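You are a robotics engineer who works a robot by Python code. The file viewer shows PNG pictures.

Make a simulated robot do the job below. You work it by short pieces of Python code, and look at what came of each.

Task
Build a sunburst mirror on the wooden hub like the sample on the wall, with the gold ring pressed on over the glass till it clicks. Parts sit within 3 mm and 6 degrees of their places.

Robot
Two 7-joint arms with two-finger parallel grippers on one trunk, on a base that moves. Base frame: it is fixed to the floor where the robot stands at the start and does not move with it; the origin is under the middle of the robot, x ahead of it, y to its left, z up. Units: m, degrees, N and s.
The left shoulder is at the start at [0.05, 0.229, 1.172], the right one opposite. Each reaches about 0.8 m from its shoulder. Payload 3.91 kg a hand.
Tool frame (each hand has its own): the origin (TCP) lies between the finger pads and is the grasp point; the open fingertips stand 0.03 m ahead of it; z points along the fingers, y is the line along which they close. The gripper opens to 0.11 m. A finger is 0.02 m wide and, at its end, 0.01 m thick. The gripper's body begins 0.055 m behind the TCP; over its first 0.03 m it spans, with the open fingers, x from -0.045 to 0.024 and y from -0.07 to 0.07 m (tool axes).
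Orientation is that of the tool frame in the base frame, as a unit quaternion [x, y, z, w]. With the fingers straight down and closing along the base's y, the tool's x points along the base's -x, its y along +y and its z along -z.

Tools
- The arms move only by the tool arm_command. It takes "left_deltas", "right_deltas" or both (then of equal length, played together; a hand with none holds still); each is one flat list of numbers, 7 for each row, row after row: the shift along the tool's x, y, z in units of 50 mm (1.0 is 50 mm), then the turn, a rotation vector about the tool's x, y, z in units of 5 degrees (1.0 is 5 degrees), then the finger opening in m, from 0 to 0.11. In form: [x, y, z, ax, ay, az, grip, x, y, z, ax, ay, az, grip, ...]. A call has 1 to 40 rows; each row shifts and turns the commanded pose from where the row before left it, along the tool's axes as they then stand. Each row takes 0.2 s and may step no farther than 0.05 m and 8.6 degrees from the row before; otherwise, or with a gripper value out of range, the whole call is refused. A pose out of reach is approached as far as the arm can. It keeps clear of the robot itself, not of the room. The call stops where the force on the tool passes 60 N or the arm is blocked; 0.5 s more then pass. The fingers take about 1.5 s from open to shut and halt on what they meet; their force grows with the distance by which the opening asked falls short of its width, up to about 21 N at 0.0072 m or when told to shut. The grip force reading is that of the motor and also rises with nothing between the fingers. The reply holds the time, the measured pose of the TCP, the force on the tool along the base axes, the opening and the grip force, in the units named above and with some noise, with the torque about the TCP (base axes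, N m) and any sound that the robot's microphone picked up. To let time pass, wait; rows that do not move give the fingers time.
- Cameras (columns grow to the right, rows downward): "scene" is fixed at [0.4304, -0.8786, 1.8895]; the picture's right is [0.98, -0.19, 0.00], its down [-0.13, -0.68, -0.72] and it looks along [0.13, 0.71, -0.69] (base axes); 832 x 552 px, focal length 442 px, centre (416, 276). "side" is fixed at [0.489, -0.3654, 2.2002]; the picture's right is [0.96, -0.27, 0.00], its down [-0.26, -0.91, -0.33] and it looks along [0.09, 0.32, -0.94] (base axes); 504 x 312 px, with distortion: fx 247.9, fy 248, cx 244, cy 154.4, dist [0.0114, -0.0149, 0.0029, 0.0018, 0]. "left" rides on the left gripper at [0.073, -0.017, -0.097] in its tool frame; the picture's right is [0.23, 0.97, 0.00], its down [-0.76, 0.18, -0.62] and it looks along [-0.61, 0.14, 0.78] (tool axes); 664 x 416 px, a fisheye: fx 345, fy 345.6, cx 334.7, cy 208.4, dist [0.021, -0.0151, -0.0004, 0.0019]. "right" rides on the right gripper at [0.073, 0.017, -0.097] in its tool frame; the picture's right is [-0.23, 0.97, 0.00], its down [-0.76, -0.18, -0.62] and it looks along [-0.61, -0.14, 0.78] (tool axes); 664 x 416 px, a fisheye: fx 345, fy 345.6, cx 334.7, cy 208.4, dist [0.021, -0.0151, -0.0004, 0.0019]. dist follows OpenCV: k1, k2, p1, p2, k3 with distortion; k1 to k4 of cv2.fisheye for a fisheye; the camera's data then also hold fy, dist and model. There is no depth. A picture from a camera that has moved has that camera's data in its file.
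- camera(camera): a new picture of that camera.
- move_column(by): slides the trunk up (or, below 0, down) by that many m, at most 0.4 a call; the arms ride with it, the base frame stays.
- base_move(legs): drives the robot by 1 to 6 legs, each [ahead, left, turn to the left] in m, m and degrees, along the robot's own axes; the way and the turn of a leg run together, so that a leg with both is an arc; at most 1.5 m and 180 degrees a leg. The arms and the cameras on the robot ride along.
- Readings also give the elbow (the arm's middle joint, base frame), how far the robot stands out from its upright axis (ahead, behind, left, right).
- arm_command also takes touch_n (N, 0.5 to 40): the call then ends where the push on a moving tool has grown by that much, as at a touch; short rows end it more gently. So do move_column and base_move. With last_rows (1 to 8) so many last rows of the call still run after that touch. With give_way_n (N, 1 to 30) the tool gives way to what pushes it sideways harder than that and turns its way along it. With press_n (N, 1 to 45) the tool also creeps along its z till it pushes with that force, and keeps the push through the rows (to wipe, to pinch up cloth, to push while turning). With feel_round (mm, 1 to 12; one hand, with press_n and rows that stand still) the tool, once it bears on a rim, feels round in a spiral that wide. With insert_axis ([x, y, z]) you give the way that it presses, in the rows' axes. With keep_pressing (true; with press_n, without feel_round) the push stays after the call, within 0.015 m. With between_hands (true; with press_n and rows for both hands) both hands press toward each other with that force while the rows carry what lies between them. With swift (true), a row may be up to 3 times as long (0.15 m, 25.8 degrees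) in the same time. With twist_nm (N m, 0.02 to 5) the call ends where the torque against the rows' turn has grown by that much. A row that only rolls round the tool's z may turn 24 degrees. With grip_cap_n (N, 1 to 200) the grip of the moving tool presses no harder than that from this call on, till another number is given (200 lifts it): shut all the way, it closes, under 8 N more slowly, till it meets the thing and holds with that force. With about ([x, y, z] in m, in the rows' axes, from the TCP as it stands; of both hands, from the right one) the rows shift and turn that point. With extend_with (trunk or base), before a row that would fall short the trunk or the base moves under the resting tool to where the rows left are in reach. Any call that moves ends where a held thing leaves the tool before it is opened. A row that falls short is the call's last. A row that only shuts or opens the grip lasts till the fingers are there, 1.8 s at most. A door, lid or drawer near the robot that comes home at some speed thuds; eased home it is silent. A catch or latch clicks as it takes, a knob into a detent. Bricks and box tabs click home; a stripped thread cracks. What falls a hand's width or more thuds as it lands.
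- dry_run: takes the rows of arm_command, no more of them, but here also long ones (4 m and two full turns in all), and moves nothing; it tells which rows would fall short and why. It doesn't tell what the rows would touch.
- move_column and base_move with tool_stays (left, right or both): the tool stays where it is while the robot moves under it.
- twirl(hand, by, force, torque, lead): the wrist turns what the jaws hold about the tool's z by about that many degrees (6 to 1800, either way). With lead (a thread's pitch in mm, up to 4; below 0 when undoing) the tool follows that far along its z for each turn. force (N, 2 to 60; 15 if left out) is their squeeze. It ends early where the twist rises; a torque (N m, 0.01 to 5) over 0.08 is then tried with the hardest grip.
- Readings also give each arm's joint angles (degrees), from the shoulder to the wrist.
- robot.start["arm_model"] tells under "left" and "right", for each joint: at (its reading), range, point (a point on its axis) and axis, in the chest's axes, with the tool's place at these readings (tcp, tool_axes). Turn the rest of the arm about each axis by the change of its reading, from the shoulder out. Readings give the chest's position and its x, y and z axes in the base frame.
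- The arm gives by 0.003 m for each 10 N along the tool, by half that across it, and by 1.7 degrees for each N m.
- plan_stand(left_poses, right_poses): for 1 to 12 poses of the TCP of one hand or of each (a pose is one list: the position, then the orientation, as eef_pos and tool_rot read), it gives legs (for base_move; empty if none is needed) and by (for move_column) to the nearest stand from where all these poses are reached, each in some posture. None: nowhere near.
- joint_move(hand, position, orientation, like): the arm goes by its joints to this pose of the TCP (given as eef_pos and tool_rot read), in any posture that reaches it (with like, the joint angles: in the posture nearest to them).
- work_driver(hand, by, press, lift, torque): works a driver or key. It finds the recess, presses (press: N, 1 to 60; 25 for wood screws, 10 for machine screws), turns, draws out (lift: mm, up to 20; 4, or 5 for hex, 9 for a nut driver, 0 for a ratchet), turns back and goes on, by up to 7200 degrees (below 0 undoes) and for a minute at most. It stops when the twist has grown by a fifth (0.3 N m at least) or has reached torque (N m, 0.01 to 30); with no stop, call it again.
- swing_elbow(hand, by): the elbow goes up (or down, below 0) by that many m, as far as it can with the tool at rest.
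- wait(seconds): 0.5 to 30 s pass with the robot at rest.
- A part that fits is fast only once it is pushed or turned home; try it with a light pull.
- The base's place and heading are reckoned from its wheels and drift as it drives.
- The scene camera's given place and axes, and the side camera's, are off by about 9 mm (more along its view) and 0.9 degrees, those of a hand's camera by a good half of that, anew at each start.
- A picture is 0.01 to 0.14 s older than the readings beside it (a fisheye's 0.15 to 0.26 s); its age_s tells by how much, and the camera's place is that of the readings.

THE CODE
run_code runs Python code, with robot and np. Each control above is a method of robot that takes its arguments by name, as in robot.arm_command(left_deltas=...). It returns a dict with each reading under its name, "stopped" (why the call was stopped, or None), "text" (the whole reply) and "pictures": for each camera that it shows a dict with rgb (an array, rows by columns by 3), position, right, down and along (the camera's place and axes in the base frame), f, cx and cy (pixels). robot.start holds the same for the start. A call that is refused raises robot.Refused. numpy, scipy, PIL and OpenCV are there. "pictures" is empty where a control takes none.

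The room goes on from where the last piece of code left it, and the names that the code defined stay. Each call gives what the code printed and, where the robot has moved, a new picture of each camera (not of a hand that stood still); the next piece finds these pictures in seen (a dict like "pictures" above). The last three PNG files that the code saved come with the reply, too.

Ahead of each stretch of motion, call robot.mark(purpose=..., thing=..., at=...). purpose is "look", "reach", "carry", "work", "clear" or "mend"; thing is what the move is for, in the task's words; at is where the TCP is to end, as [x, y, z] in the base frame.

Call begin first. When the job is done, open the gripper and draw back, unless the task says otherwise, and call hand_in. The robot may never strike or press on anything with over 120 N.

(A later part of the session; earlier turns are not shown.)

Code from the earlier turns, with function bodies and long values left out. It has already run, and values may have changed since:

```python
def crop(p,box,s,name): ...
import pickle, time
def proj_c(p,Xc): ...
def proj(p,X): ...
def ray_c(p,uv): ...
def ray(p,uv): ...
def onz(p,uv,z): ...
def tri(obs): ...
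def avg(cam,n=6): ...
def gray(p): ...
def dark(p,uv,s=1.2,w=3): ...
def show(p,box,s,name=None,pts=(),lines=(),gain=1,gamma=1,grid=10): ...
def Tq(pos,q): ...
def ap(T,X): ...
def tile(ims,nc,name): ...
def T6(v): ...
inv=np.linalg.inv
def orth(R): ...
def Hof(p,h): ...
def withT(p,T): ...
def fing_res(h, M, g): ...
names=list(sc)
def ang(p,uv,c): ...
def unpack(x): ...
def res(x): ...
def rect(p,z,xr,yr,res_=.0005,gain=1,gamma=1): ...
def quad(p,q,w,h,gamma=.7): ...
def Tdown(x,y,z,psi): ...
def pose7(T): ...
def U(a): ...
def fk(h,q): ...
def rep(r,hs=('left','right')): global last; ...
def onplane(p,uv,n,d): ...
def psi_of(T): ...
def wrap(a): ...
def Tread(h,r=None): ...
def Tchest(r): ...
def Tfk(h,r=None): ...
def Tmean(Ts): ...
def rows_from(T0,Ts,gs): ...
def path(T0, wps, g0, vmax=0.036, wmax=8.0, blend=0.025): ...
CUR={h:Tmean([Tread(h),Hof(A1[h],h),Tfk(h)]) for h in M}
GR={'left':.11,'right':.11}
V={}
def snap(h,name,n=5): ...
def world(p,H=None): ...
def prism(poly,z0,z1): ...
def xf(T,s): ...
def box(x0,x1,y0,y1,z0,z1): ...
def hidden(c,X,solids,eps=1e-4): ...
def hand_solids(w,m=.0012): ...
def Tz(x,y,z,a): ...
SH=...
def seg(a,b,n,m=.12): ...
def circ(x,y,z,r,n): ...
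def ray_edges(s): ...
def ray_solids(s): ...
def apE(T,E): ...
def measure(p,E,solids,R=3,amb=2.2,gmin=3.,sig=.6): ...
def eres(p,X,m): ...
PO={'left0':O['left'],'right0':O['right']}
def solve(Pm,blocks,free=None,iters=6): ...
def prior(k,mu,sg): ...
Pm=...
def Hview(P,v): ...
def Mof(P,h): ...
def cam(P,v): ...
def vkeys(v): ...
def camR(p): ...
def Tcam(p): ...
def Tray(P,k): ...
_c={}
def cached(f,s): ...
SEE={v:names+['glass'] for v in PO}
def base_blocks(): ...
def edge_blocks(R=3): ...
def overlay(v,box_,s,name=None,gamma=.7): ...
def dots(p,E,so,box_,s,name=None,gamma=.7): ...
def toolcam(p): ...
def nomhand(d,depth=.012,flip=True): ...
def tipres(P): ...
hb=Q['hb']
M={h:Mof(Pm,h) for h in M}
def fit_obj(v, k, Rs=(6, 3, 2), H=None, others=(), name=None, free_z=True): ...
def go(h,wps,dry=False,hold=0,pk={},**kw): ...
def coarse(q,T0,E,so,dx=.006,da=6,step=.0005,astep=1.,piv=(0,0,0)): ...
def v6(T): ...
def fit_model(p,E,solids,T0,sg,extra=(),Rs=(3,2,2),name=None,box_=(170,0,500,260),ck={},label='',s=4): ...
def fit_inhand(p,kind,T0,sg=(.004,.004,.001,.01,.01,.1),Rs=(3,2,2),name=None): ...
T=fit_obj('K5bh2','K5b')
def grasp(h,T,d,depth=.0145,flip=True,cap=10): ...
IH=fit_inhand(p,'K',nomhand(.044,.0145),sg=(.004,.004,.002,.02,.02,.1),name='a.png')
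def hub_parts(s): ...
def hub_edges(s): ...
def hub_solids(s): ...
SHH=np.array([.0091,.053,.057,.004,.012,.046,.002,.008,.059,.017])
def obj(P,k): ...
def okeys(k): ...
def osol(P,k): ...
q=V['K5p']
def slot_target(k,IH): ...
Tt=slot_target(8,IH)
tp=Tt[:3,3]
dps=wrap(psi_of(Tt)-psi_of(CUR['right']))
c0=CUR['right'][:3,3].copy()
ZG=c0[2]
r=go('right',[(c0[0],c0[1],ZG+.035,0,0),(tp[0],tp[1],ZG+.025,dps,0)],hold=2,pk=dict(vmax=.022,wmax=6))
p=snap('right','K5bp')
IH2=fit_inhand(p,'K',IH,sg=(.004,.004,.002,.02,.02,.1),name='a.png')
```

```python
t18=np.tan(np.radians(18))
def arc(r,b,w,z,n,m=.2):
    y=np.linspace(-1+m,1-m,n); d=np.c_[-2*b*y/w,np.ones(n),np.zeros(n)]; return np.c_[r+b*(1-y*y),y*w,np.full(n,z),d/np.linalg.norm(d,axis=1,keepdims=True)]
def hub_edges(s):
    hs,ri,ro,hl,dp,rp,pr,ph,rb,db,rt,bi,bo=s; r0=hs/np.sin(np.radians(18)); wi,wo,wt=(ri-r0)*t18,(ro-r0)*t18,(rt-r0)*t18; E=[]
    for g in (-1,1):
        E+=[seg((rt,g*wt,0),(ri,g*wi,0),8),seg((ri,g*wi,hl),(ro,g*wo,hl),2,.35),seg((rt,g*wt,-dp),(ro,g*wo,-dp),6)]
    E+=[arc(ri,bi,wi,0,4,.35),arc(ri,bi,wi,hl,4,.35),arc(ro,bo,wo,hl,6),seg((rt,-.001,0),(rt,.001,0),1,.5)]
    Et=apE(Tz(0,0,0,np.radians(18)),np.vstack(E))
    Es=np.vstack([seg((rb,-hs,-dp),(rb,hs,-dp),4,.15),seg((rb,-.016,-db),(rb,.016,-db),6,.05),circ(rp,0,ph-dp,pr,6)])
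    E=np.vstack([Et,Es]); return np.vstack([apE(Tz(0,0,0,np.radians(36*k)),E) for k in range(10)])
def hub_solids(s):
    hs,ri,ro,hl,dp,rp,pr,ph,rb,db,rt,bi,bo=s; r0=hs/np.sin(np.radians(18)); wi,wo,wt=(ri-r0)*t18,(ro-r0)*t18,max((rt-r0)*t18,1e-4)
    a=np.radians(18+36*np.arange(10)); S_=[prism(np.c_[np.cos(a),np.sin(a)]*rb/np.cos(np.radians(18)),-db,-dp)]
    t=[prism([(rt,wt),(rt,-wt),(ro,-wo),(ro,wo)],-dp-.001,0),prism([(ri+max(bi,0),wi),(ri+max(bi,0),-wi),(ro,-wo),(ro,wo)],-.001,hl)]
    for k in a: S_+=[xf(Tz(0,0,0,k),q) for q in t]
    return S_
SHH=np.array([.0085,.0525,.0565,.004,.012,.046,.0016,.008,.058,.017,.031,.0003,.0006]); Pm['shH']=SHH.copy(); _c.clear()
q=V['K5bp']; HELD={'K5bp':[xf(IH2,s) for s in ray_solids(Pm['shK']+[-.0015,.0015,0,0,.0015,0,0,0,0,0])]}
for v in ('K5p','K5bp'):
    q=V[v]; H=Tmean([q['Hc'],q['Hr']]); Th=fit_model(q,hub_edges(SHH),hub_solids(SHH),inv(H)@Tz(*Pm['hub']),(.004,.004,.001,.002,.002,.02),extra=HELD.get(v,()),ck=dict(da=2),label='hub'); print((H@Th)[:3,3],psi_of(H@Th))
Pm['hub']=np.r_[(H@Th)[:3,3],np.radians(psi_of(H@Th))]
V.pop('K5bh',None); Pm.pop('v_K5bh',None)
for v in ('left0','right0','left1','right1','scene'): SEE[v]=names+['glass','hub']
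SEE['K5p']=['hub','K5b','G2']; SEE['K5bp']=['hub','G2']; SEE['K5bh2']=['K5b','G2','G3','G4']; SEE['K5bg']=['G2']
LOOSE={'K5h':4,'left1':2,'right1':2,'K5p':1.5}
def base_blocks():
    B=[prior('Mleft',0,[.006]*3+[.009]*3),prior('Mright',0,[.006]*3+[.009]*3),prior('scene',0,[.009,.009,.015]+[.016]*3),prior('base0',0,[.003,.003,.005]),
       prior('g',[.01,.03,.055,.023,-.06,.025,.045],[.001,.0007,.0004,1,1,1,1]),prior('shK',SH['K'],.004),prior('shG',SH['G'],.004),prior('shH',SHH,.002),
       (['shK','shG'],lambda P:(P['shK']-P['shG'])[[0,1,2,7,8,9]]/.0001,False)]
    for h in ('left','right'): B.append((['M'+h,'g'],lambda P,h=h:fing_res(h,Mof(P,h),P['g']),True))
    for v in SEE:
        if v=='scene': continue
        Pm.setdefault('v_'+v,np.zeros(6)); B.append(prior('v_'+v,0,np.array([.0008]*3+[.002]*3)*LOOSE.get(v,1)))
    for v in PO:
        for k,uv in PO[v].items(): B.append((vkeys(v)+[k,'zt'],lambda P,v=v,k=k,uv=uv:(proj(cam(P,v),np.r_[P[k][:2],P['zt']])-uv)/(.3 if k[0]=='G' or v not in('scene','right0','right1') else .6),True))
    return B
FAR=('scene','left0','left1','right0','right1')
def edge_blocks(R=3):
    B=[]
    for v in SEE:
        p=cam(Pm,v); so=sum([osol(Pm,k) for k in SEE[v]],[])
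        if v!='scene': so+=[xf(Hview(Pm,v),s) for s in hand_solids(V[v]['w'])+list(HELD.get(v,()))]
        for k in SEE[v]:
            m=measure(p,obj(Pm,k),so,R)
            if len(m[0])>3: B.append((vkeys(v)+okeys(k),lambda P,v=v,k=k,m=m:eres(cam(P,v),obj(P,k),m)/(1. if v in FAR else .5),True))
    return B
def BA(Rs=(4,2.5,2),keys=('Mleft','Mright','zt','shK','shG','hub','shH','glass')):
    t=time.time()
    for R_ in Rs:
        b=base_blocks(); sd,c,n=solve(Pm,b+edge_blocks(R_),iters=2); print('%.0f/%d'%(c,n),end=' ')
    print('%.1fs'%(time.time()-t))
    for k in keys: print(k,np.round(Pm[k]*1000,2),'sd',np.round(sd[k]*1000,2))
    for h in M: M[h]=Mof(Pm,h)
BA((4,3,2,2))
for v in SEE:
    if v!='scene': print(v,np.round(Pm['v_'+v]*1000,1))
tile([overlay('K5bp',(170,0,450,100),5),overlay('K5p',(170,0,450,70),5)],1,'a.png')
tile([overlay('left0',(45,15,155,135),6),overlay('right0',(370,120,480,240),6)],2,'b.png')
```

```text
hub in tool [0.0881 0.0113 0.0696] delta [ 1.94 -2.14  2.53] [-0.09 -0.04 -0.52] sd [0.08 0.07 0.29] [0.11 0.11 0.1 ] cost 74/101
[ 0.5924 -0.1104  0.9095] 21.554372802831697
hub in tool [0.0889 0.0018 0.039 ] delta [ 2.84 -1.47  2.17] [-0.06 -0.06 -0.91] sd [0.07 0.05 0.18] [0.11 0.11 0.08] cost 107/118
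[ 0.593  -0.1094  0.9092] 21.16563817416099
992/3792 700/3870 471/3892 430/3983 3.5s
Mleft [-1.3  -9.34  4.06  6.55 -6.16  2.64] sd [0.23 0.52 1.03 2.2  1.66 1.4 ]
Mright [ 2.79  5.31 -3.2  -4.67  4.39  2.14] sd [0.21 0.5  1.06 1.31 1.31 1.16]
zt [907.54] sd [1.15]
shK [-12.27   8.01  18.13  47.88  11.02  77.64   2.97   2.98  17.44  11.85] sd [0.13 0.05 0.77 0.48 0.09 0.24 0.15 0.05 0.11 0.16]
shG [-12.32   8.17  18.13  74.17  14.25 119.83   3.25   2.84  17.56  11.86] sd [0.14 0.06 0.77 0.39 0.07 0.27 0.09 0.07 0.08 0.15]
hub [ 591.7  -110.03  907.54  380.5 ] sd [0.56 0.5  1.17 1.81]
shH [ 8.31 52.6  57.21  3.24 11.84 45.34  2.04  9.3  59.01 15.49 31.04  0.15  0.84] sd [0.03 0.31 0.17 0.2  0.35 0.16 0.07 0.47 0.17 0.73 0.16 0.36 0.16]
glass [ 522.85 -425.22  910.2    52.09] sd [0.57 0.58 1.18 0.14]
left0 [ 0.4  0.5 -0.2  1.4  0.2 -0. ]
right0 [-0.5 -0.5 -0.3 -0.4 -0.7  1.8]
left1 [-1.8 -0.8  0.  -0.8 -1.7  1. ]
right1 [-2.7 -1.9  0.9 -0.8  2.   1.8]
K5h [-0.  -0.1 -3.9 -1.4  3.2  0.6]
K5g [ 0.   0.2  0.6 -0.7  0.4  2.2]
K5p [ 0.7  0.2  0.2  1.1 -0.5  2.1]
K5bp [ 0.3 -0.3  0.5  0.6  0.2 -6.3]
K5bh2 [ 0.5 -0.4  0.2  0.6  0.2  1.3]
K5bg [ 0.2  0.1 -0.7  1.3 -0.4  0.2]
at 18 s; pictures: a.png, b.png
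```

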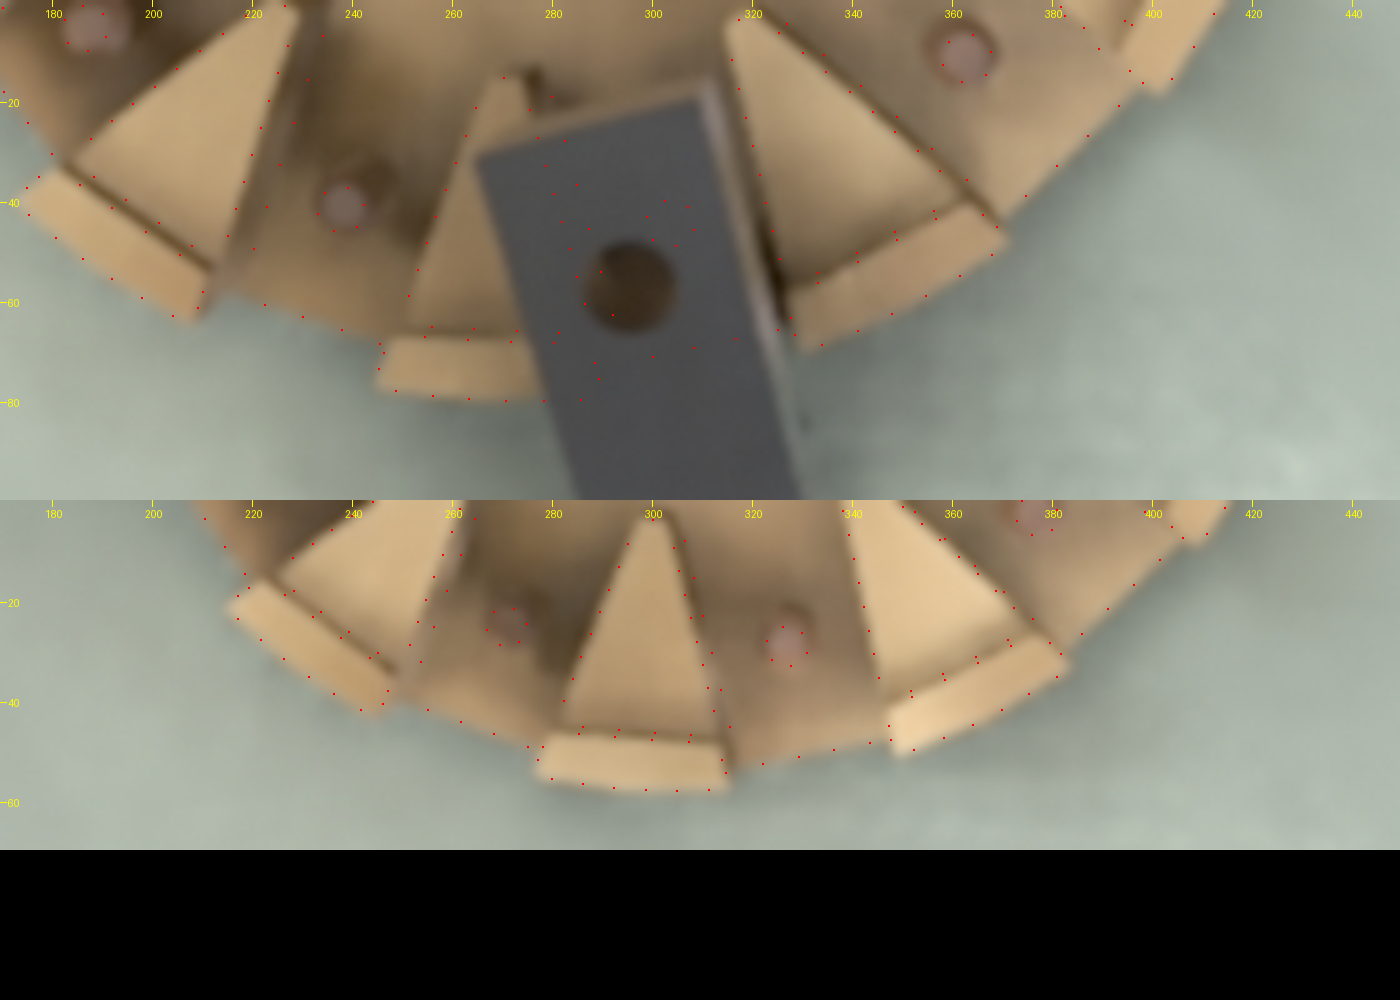

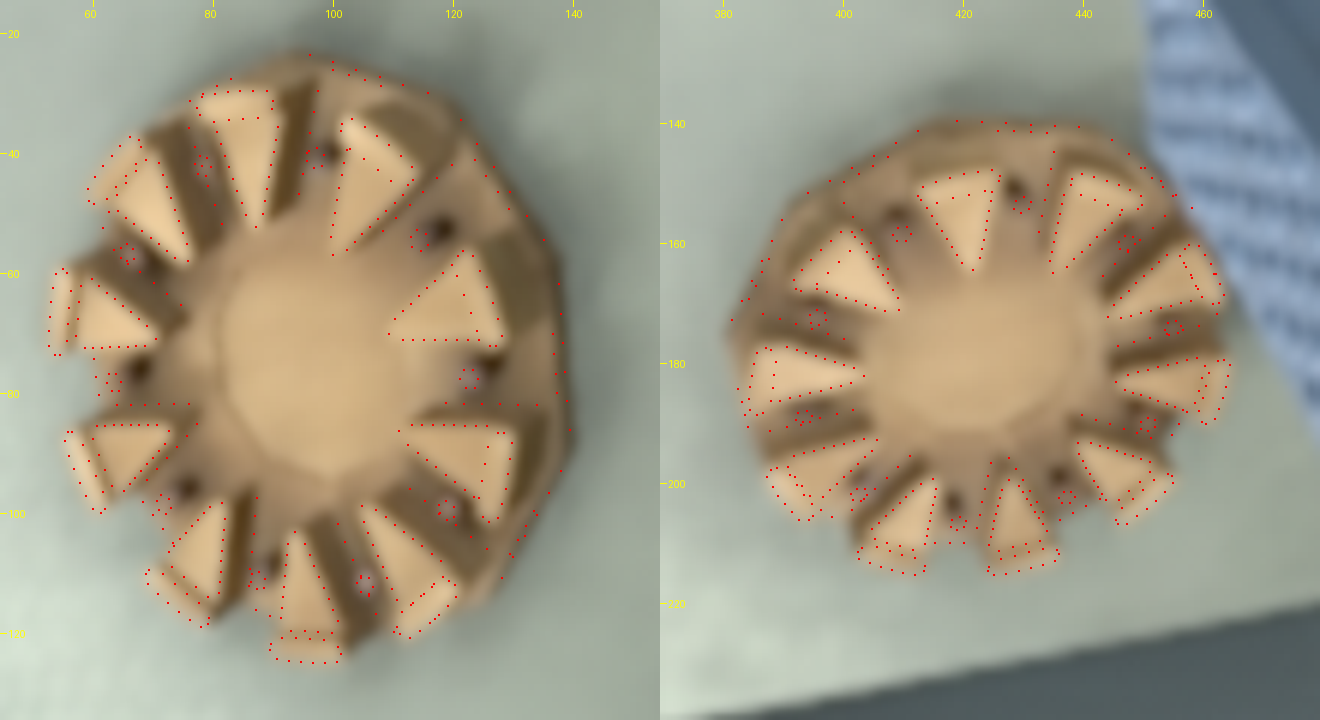

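```python
Pm['shH'][5]=.045; Pm['shH'][6]=.00175; _c.clear()
PLACED={}
def Tslot(k): return Tz(0,0,0,np.radians(36*k))@Tz(Pm['shH'][5],0,0,0)
def hub_model():
    E=[hub_edges(Pm['shH'])]; So=hub_solids(Pm['shH'])
    for k,kind in PLACED.items():
        s=Pm['sh'+kind].copy(); s[1]+=.0012; s[4]+=.001; s[0]-=.0005
        So+=[xf(Tslot(k)@Tz(0,0,.0003,0),q) for q in ray_solids(s)]
    return np.vstack(E),So
def look_hub(h,name,kind,IH,k,img='a.png',newpic=True):
    p=snap(h,name) if newpic else V[name]; H=Tmean([p['Hc'],p['Hr']])
    IH=fit_model(p,ray_edges(Pm['sh'+kind]),ray_solids(Pm['sh'+kind]),IH,(.003,.003,.0007,.004,.01,.05),ck=dict(piv=(.04,0,0),dx=.002,da=3),label='ray')
    HELD[name]=[xf(IH,s) for s in ray_solids(Pm['sh'+kind]+[-.001,.001,0,0,.001,0,0,0,0,0])]
    E,So=hub_model()
    Th=fit_model(p,E,So,inv(H)@Tz(*Pm['hub']),(.004,.004,.0008,.002,.002,.02),extra=HELD[name],ck=dict(da=2,dx=.004),label='hub')
    D=inv(Th@Tslot(k))@IH; W=H@Th
    print('hub world',W[:3,3],'%.2f'%psi_of(W),' RAY IN SLOT mm',np.round(D[:3,3]*1000,2),'deg',np.round(np.degrees(v6(D)[3:]),2))
    q=toolcam(p); c=proj(q,IH[:3,3]).astype(int); y0=max(0,c[1]-70)
    dots(q,np.vstack([apE(Th,E),apE(IH,ray_edges(Pm['sh'+kind]))]),[xf(Th,s) for s in So]+[xf(IH,s) for s in ray_solids(Pm['sh'+kind])]+hand_solids(p['w']),(c[0]-160,y0,c[0]+160,y0+150),4,img)
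    return IH,Th,D
def align_wp(h,IH,Th,k,lift):
    # planar correction from the picture; height as seen over the hub
    D=inv(Th@Tslot(k))@IH; Wr=CUR[h]@IH; dps=-psi_of(D); a=np.radians(psi_of(Wr)+dps)
    hole=Wr[:3,3]+Tz(0,0,0,a)[:3,:3]@(np.array([0,0,lift])-D[:3,3])
    tp=hole+Tz(0,0,0,np.radians(dps))[:3,:3]@(CUR[h][:3,3]-Wr[:3,3]); print('shift',np.round((tp-CUR[h][:3,3])*1000,2),'%.2f'%dps)
    return tp,dps
IHl=nomhand(.0448,.0143)@Tz(0,0,0,np.radians(-.5))
IH,Th,D=look_hub('right','K5bp','K',IHl,8,newpic=False)
tp,dps=align_wp('right',IH,Th,8,.017)
r=go('right',[(tp[0],tp[1],tp[2],dps,0)],hold=2,pk=dict(vmax=.01))
IH,Th,D=look_hub('right','K5bp2','K',IH,8)
```

```text
ray in tool [0.0446 0.0001 0.0159] delta [ 0.16  0.08 -0.18] [ 0.21 -0.06 -0.01] sd [0.11 0.07 0.41] [0.21 0.29 0.11] cost 15/65
hub in tool [0.0889 0.0012 0.0402] delta [ 0.93 -0.05  0.42] [ 0.02 -0.03 -0.39] sd [0.07 0.04 0.17] [0.11 0.11 0.07] cost 23/124
hub world [ 0.5926 -0.1097  0.908 ] 21.42  RAY IN SLOT mm [-0.77 -0.47 24.48] deg [ 0.22 -0.24  0.41]
shift [ 0.61 -0.5  -7.48] -0.41
t 19.2 stop None
 right p [0.6491, -0.1793, 0.9387] psi 130.4 z-axis [ 0.0028 -0.0035] F [-0.4, 0.6, 0.6] meanF [0.08, 0.03, -0.27] Tq [0.02, 0.02, 0.02] w 0.0209 gf 10.3 q [89.5, 25.7, -96.5, 82.4, -89.8, 83.4, -67.8]
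 chest [0.1208, -0.1252, 1.1698] ["right joints allow a turn about the tool's z of: [240.0, -100.0]"]
 cmd [ 0.6492 -0.1789  0.9406] 130.16 fk [ 0.6478 -0.1802  0.9401] 130.35
K5bp2 cam-hand [ 0.6498 -0.1786  0.9406] 130.40 [ 0.0018 -0.0028]
ray in tool [0.0447 0.     0.0161] delta [-0.01 -0.06 -0.18] [ 0.09 -0.15  0.06] sd [0.11 0.08 0.41] [0.2  0.29 0.12] cost 15/66
hub in tool [0.0899 0.0006 0.0326] delta [-0.03 -0.19 -0.84] [ 0.05 -0.03  0.18] sd [0.06 0.04 0.15] [0.11 0.11 0.07] cost 26/125
hub world [ 0.5917 -0.1102  0.9067] 21.98  RAY IN SLOT mm [ 0.15 -0.2  16.77] deg [ 0.24 -0.47 -0.05]
at 19 s; pictures: scene, right, side, a.png
```

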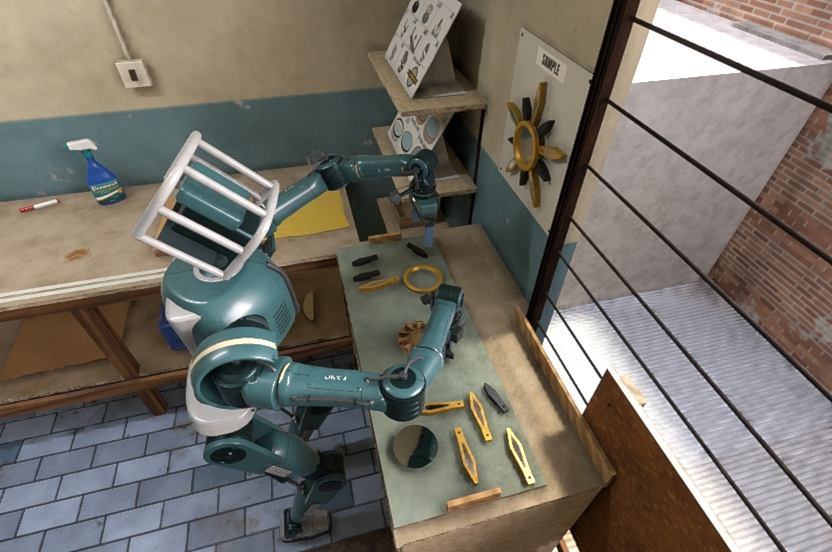

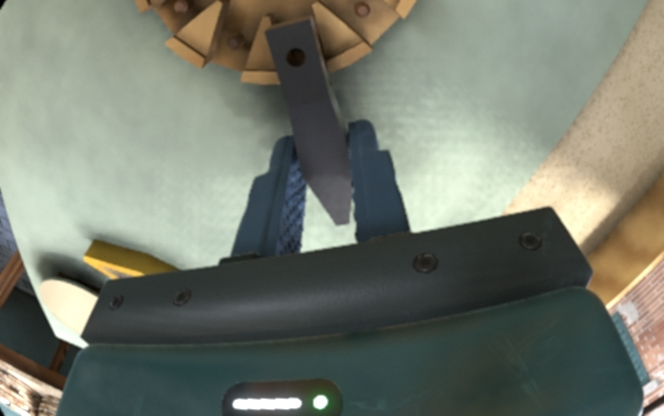

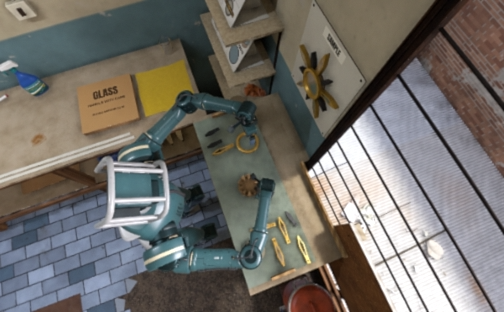

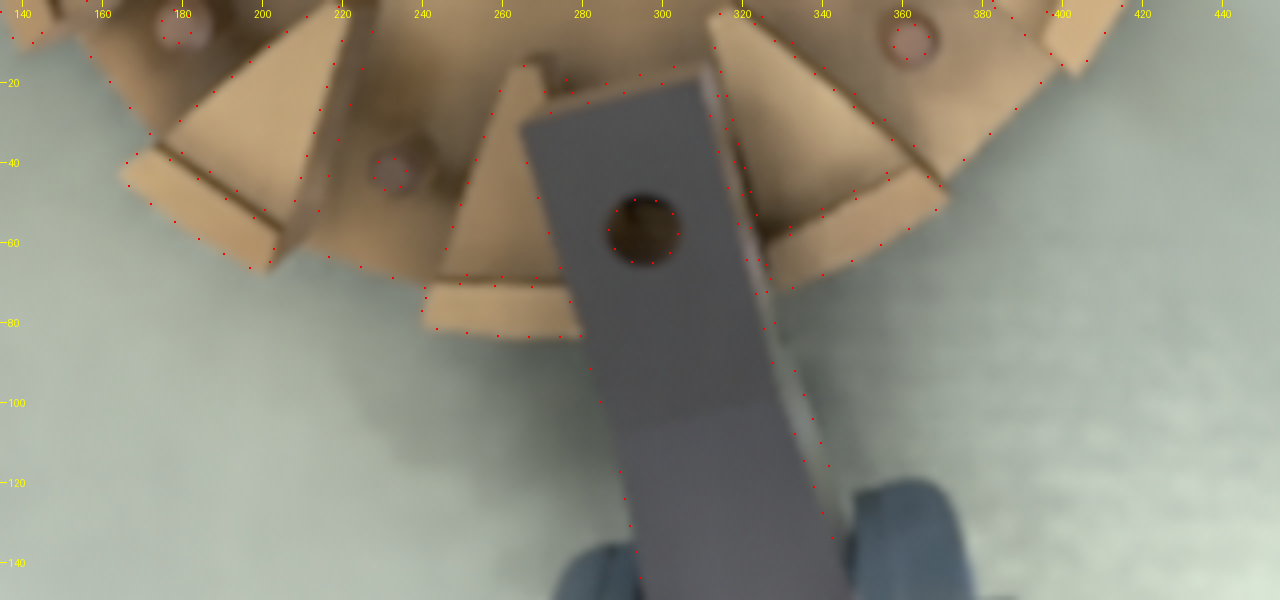

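```python
def insert(h,IH,Th,k,ZG,touch=3):
    tp,dps=align_wp(h,IH,Th,k,0); z0=CUR[h][2,3]; wp=[]
    if z0-ZG>.0185: wp.append((tp[0],tp[1],ZG+.018,dps,0))
    else: wp.append((tp[0],tp[1],z0-.001,dps,0))
    wp.append((tp[0],tp[1],ZG-.0004,dps,0))
    return go(h,wp,hold=2,pk=dict(vmax=.004,blend=.001),touch_n=touch)
r=insert('right',IH,Th,8,ZG)
IH,Th,D=look_hub('right','K5bi','K',IH,8)
```

```text
shift [  0.09   0.27 -16.77] 0.05
t 21.2 stop None
 right p [0.649, -0.1807, 0.922] psi 130.5 z-axis [ 0.0056 -0.007 ] F [0.9, -0.4, 1.4] meanF [0.8, -0.46, 0.71] Tq [-0.06, -0.07, -0.01] w 0.0209 gf 10.3 q [87.9, 25.4, -97.3, 81.9, -91.0, 81.8, -67.9]
 chest [0.1208, -0.1252, 1.1698] ["right joints allow a turn about the tool's z of: [240.0, -100.0]"]
 cmd [ 0.6493 -0.1787  0.9227] 130.22 fk [ 0.6474 -0.1801  0.9227] 130.43
K5bi cam-hand [ 0.6508 -0.1784  0.924 ] 130.46 [ 0.0043 -0.0042]
ray in tool [0.0449 0.0004 0.0144] delta [-0.28  0.42  1.63] [-0.03  0.85 -0.25] sd [0.14 0.08 0.46] [0.21 0.3  0.12] cost 40/56
hub in tool [0.0897 0.0005 0.0153] delta [ 0.02 -1.08 -0.45] [ 0.   -0.01  0.27] sd [0.05 0.04 0.12] [0.11 0.1  0.06] cost 23/141
hub world [ 0.5921 -0.111   0.9071] 22.08  RAY IN SLOT mm [-0.21  0.22  1.16] deg [ 0.27  0.2  -0.32]
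at 21 s; pictures: scene, right, side, a.png
```

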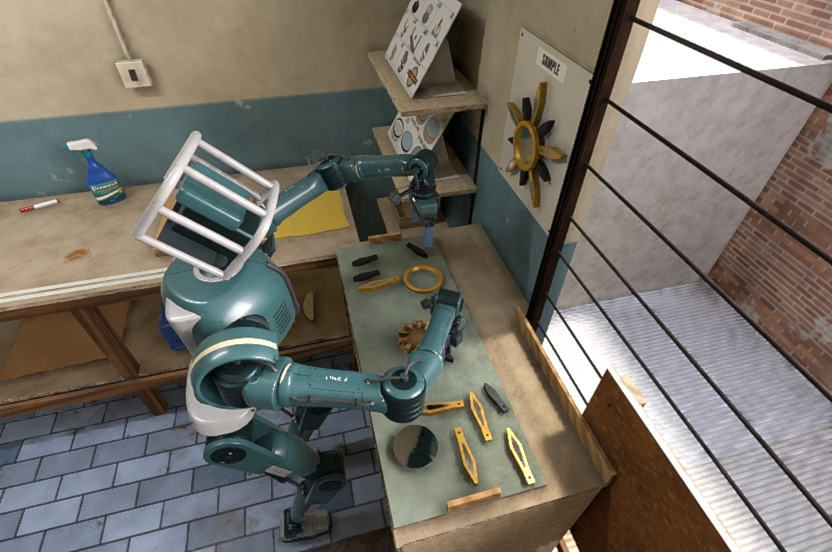

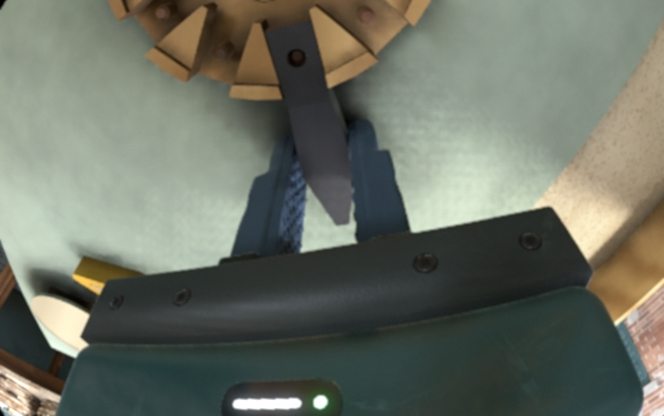

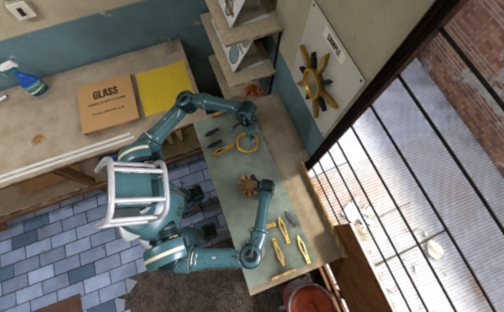

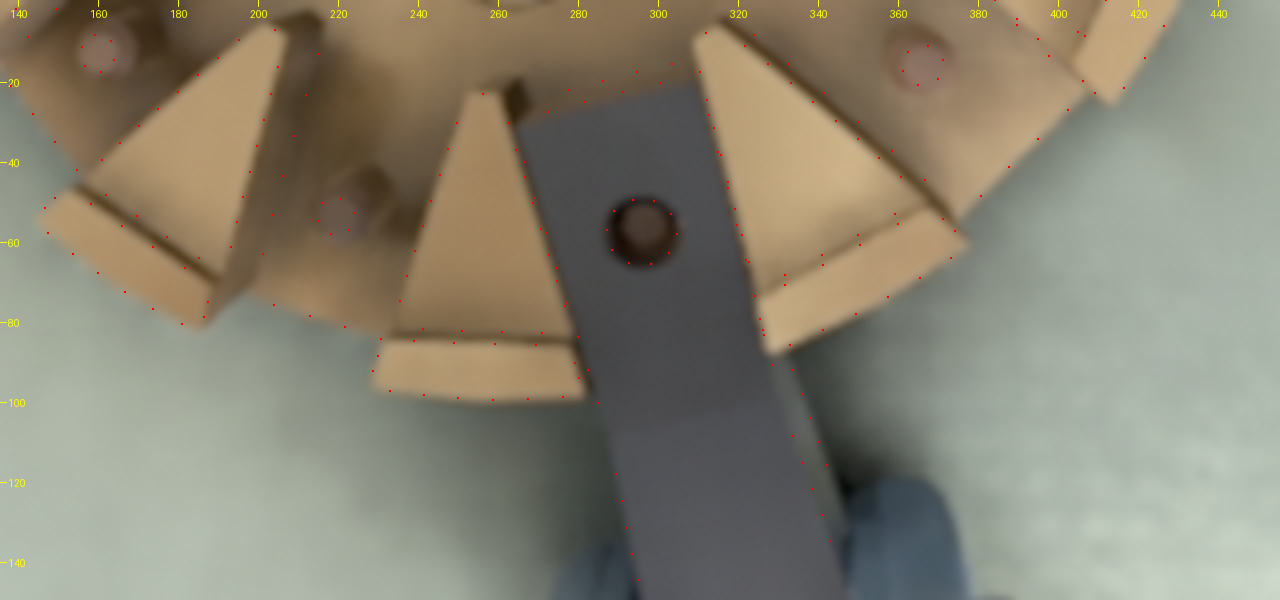

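```python
def fl(v): return [float(x) for x in v]
def release(h,w,thing):
    c0=CUR[h][:3,3].copy(); robot.mark(purpose='clear',thing=thing,at=fl(c0))
    r=robot.arm_command(**{h+'_deltas':[0,0,0,0,0,0,w]}); GR[h]=w; rep(r,(h,))
def reach(h,k,d,w,dps=None,flip=True,up=True,zh=.957,ztr=.98):
    c0=CUR[h][:3,3].copy(); gp=ap(Tray(Pm,k),[d,0,.0155]); d0=wrap(np.degrees(Pm[k][2])+(180 if flip else 0)-psi_of(CUR[h]))
    if dps is not None: d0=dps+wrap(d0-dps)
    wp=([(c0[0],c0[1],ztr,0,GR[h])] if up else [])+[(gp[0],gp[1],ztr-.005,d0,w),(gp[0],gp[1],zh,d0,w)]
    assert go(h,wp,dry=True)
    robot.mark(purpose='reach',thing=('gold' if k[0]=='G' else 'black')+' ray',at=fl(gp))
    r=go(h,wp,hold=2); p=snap(h,k+'h'); return fit_obj(k+'h',k,name='a.png')
def fit_obj(v,k,H=None,name=None):
    p=V[v]; H=Tmean([p['Hc'],p['Hr']]) if H is None else H
    return fit_inhand(p,k[0],inv(H)@Tray(Pm,k),sg=(.005,.005,.0007,.002,.002,.08),name=name)
PLACED[8]='K'
release('right',.036,'black ray')
T=reach('right','G4',.05,.042)
```

```text
t 21.8 stop None
 right p [0.6479, -0.1808, 0.9219] psi 130.6 z-axis [ 0.0064 -0.0052] F [-0.2, 0.0, 0.7] meanF [0.24, -0.4, 0.76] Tq [-0.03, 0.0, 0.03] w 0.0359 gf 0.0 q [87.8, 25.4, -97.3, 81.9, -91.1, 81.7, -67.9]
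 chest [0.1208, -0.1251, 1.1698] ["right joints allow a turn about the tool's z of: [240.0, -100.0]"]
12 rows: every row is in reach
t 24.7 stop None
 right p [0.6326, -0.4626, 0.9567] psi 94.1 z-axis [0.0028 0.0001] F [-0.2, -0.4, 0.1] meanF [0.94, -0.11, -0.09] Tq [0.01, 0.01, -0.02] w 0.0420 gf 0.1 q [91.3, 65.5, -95.9, 92.0, -89.7, 85.1, -61.7]
 chest [0.1207, -0.1252, 1.1701] ["right joints allow a turn about the tool's z of: [230.0, -110.0]"]
 cmd [ 0.6336 -0.4614  0.957 ] 93.80 fk [ 0.6314 -0.4626  0.9568] 93.98
G4h cam-hand [ 0.6339 -0.4607  0.9569] 94.01 [0.004  0.0008]
ray in tool [0.0497 0.0003 0.0494] delta [ 0.52 -0.09 -0.16] [-0.05 -0.    0.13] sd [0.11 0.07 0.31] [0.11 0.11 0.06] cost 32/72
at 25 s; pictures: scene, right, side, a.png
```

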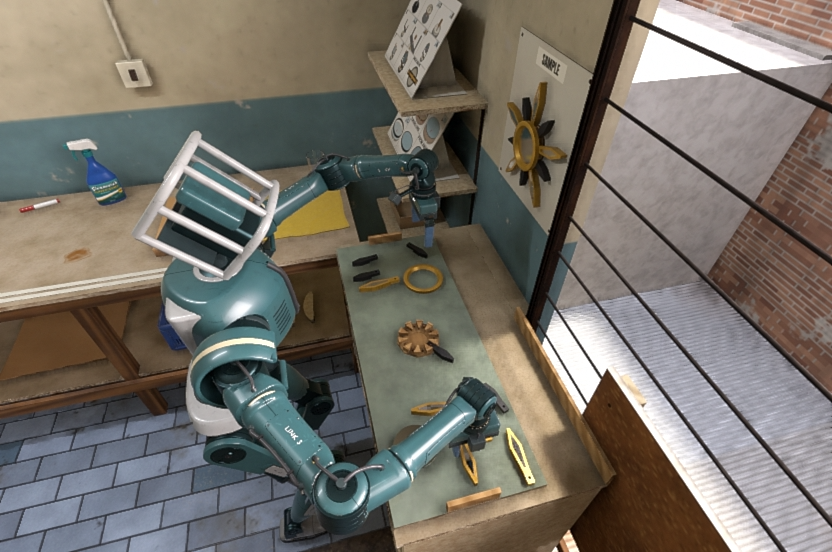

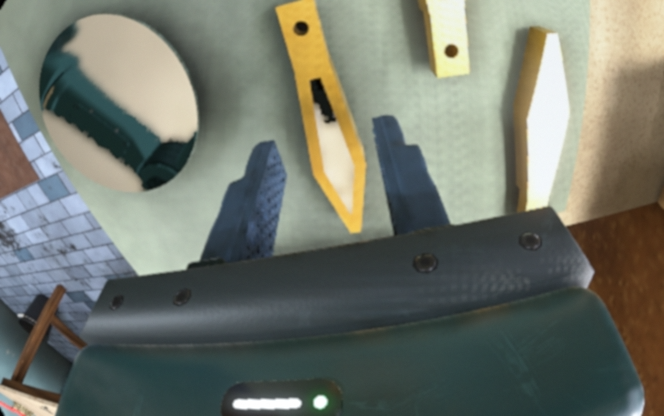

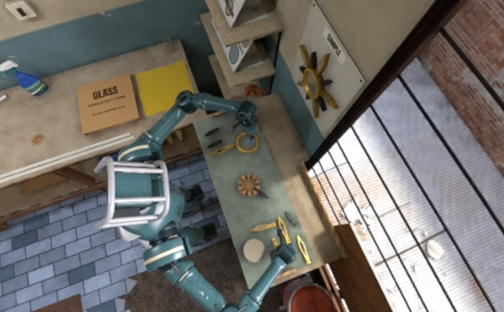

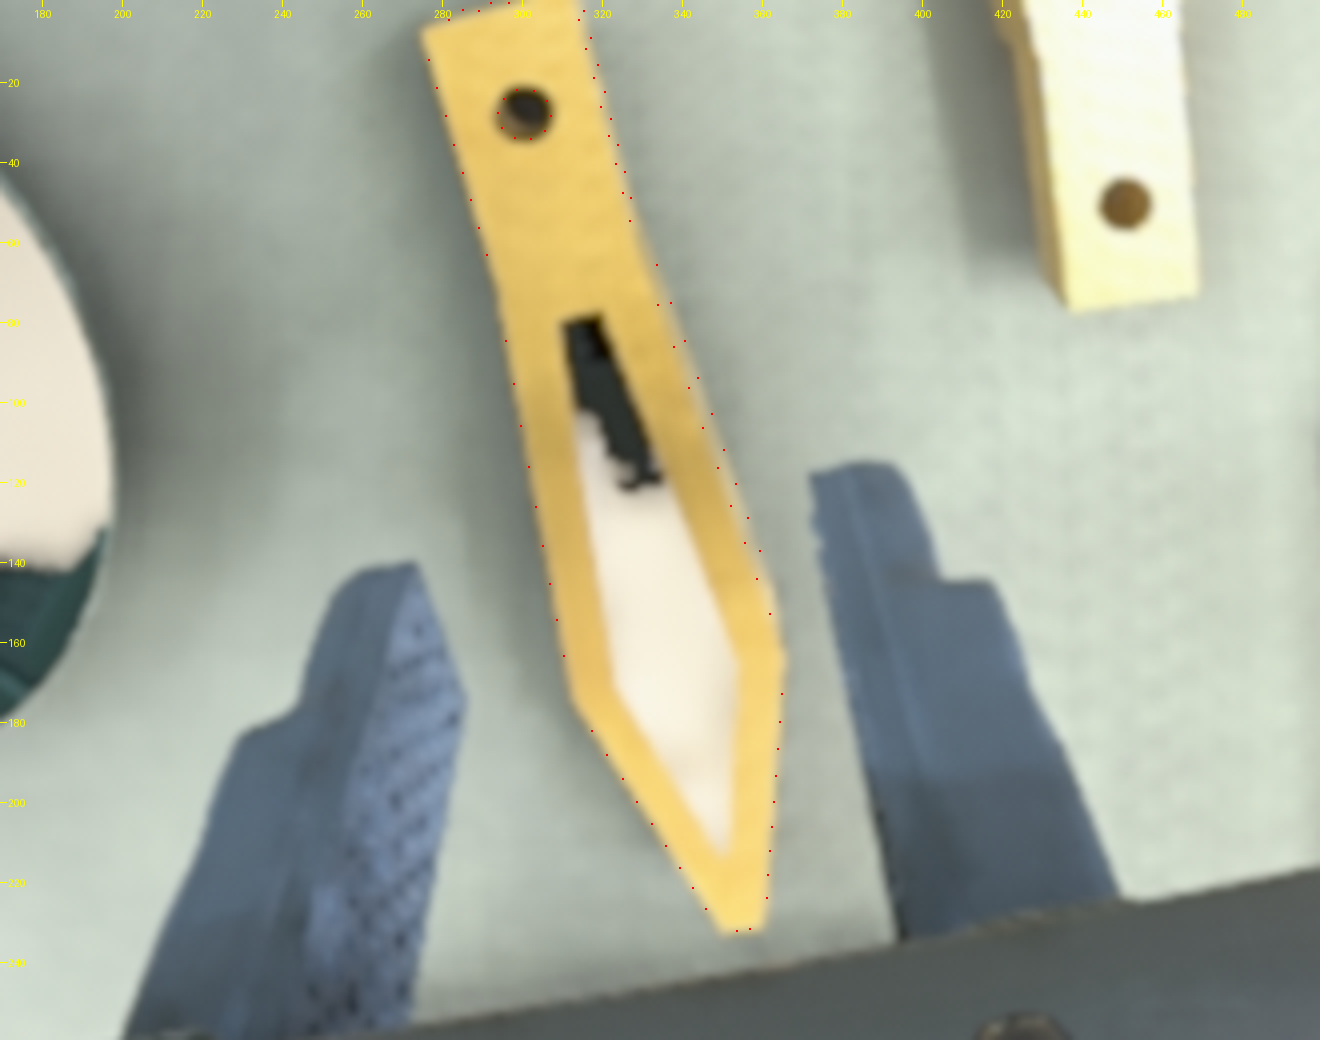

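```python
r=grasp('right',T,.05); ZG=CUR['right'][2,3]
p=snap('right','G4g'); IH=fit_inhand(p,'G',nomhand(.05,.0145),sg=(.004,.004,.0007,.003,.003,.1),name='a.png')
SEE['G4h']=['G4','G3','G5','glass']; SEE['G4g']=['G3','G5','glass']; SEE['K5bp2']=['hub','G2']; SEE['K5bi']=['hub','G2']
BA((2.5,2))
```

```text
correction [ 0.0003 -0.0002 -0.0339] -0.09838564584478604
t 27.5 stop None
 right p [0.6333, -0.4637, 0.9231] psi 93.6 z-axis [ 0.0043 -0.0013] F [-0.8, -0.5, -0.1] meanF [0.03, -0.08, 0.04] Tq [-0.01, -0.02, -0.01] w 0.0243 gf 10.4 q [87.6, 64.9, -96.9, 91.1, -91.4, 80.7, -61.4]
 chest [0.1208, -0.1252, 1.1701] ["right joints allow a turn about the tool's z of: [230.0, -110.0]"]
 cmd [ 0.6339 -0.4616  0.9231] 93.698939115787 fk [ 0.6323 -0.4629  0.9238]
G4g cam-hand [ 0.6349 -0.4619  0.9224] 93.66 [0.0052 0.0011]
ray in tool [ 0.0498 -0.0008  0.0161] delta [ 0.19 -0.82 -0.64] [-0.13  0.04  0.4 ] sd [0.11 0.07 0.38] [0.16 0.16 0.11] cost 32/49
698/4653 564/4706 2.0s
Mleft [-1.3  -9.3   3.74  6.67 -6.08  2.6 ] sd [0.23 0.52 0.93 2.11 1.64 1.38]
Mright [ 2.8   5.42 -3.55 -4.02  4.2   2.71] sd [0.19 0.49 0.95 1.04 1.12 1.06]
zt [907.41] sd [1.03]
shK [-12.19   8.03  18.44  47.92  11.04  77.75   2.98   3.04  17.47  11.79] sd [0.11 0.05 0.61 0.47 0.09 0.22 0.15 0.05 0.11 0.14]
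shG [-12.21   8.2   18.44  74.36  14.26 120.12   3.26   3.05  17.58  11.79] sd [0.08 0.03 0.6  0.32 0.06 0.23 0.07 0.04 0.07 0.13]
hub [ 591.66 -110.13  907.4   381.86] sd [0.43 0.44 1.05 1.48]
shH [ 8.36 52.82 57.3   3.18 12.13 45.26  1.93  9.51 59.15 18.34 31.03 -0.01  0.83] sd [0.02 0.17 0.14 0.12 0.26 0.13 0.05 0.36 0.14 0.6  0.1  0.17 0.11]
glass [ 522.64 -425.6   910.08   52.02] sd [0.38 0.46 1.04 0.09]
at 28 s; pictures: scene, right, side, a.png
```

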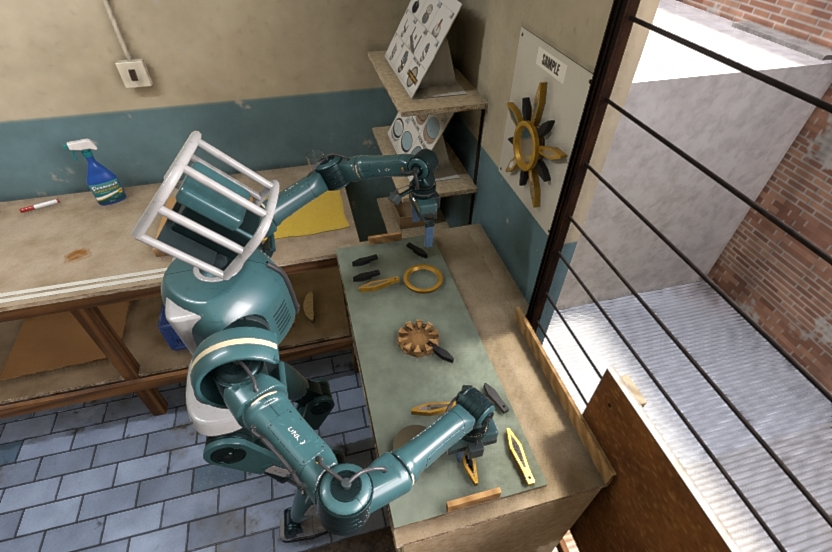

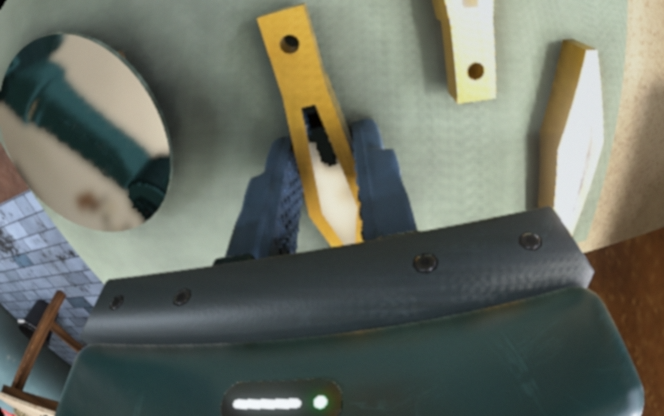

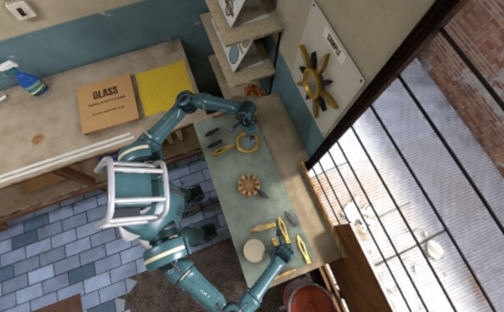

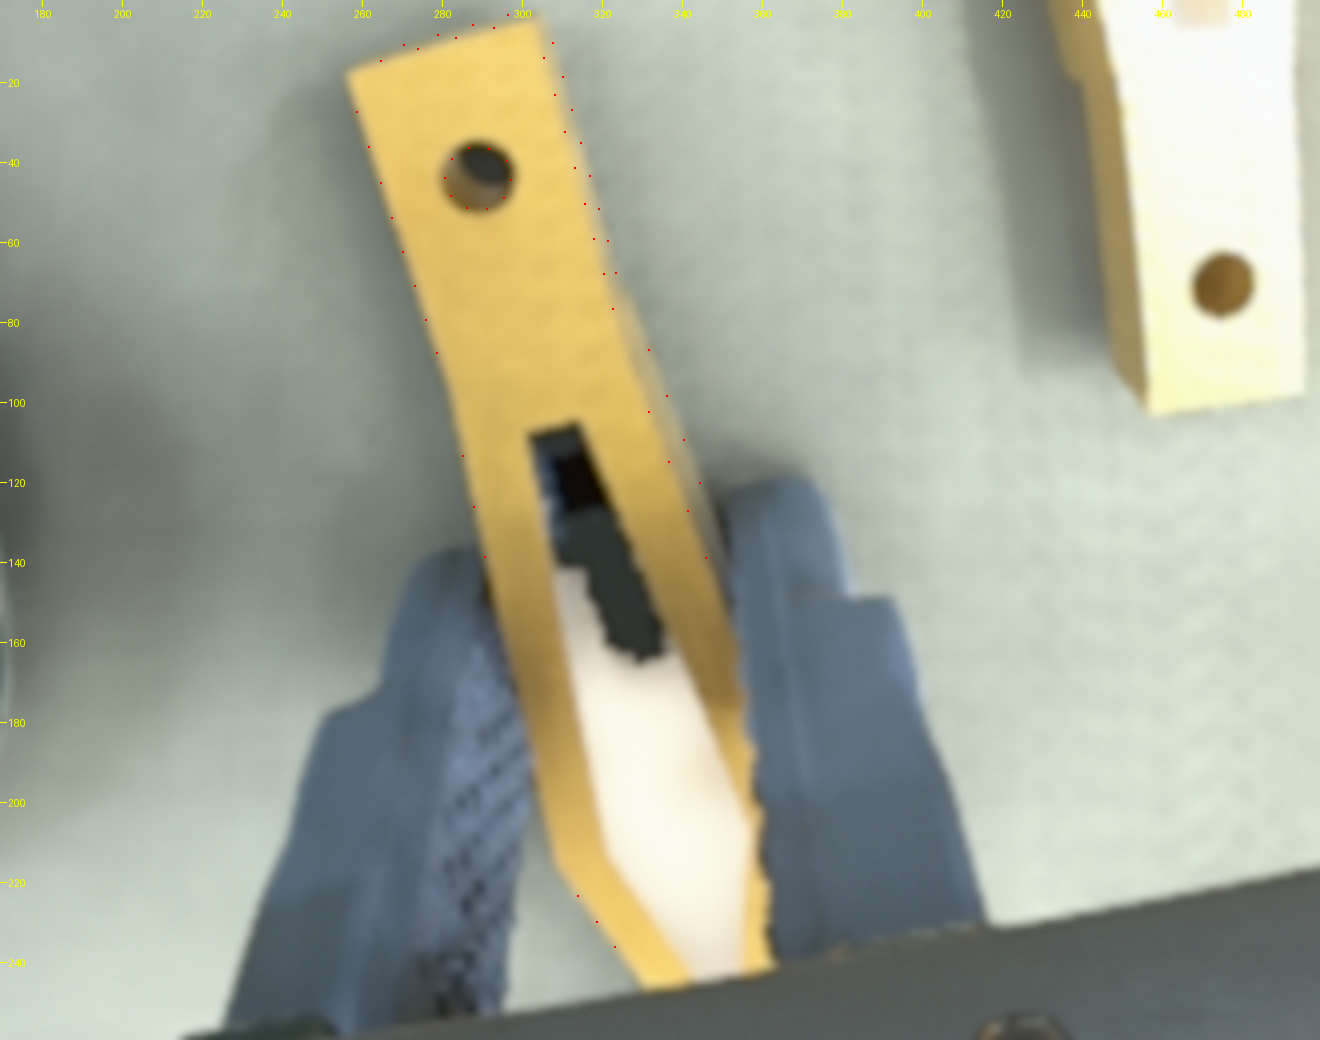

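```python
def fixshape():
    Pm['shH'][5]=.0451; Pm['shH'][6]=.0018; _c.clear()
fixshape()
def carry(h,kind,IH,k,name,dps=None,lift=.045):
    Tt=slot_target(k,IH); tp=Tt[:3,3]; d0=wrap(psi_of(Tt)-psi_of(CUR[h])); c0=CUR[h][:3,3].copy()
    if dps is not None: d0=dps+wrap(d0-dps)
    wp=[(c0[0],c0[1],ZG+lift,0,0),(tp[0],tp[1],ZG+lift-.003,d0,0),(tp[0],tp[1],ZG+.021,d0,0)]; pk=dict(vmax=.026,wmax=7,blend=.02)
    assert go(h,wp,dry=True,pk=pk)
    robot.mark(purpose='carry',thing=('gold' if kind=='G' else 'black')+' ray',at=fl(tp))
    r=go(h,wp,hold=2,pk=pk); assert not r['stopped']
    return look_hub(h,name,kind,IH,k)
IH,Th,D=carry('right','G',IH,9,'G4p')
```

```text
18 rows: every row is in reach
t 31.6 stop None
 right p [0.6832, -0.1339, 0.9447] psi 165.3 z-axis [ 0.0054 -0.0047] F [0.4, -0.2, -0.2] meanF [-0.22, 0.05, -0.33] Tq [-0.01, 0.02, 0.03] w 0.0242 gf 10.5 q [88.2, 14.5, -94.5, 66.1, -90.0, 84.7, -107.8]
 chest [0.1219, -0.1257, 1.1728] ["right joints allow a turn about the tool's z of: [280.0, -60.0]"]
 cmd [ 0.6838 -0.1329  0.9441] 165.48 fk [ 0.6829 -0.1349  0.9444] 165.31
G4p cam-hand [ 0.6837 -0.1313  0.9458] 165.37 [ 0.0039 -0.0038]
ray in tool [ 0.0501 -0.0008  0.0163] delta [-0.28 -0.   -0.19] [-0.05 -0.1   0.06] sd [0.11 0.08 0.45] [0.19 0.54 0.15] cost 13/50
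hub in tool [ 0.0942 -0.0006  0.0364] delta [0.93 0.36 0.95] [-0.02  0.    0.17] sd [0.07 0.07 0.21] [0.11 0.11 0.09] cost 12/66
hub world [ 0.5924 -0.1094  0.9083] 22.05  RAY IN SLOT mm [-1.15 -0.75 20.28] deg [-0.33 -0.37 -0.26]
at 32 s; pictures: scene, right, side, a.png
```

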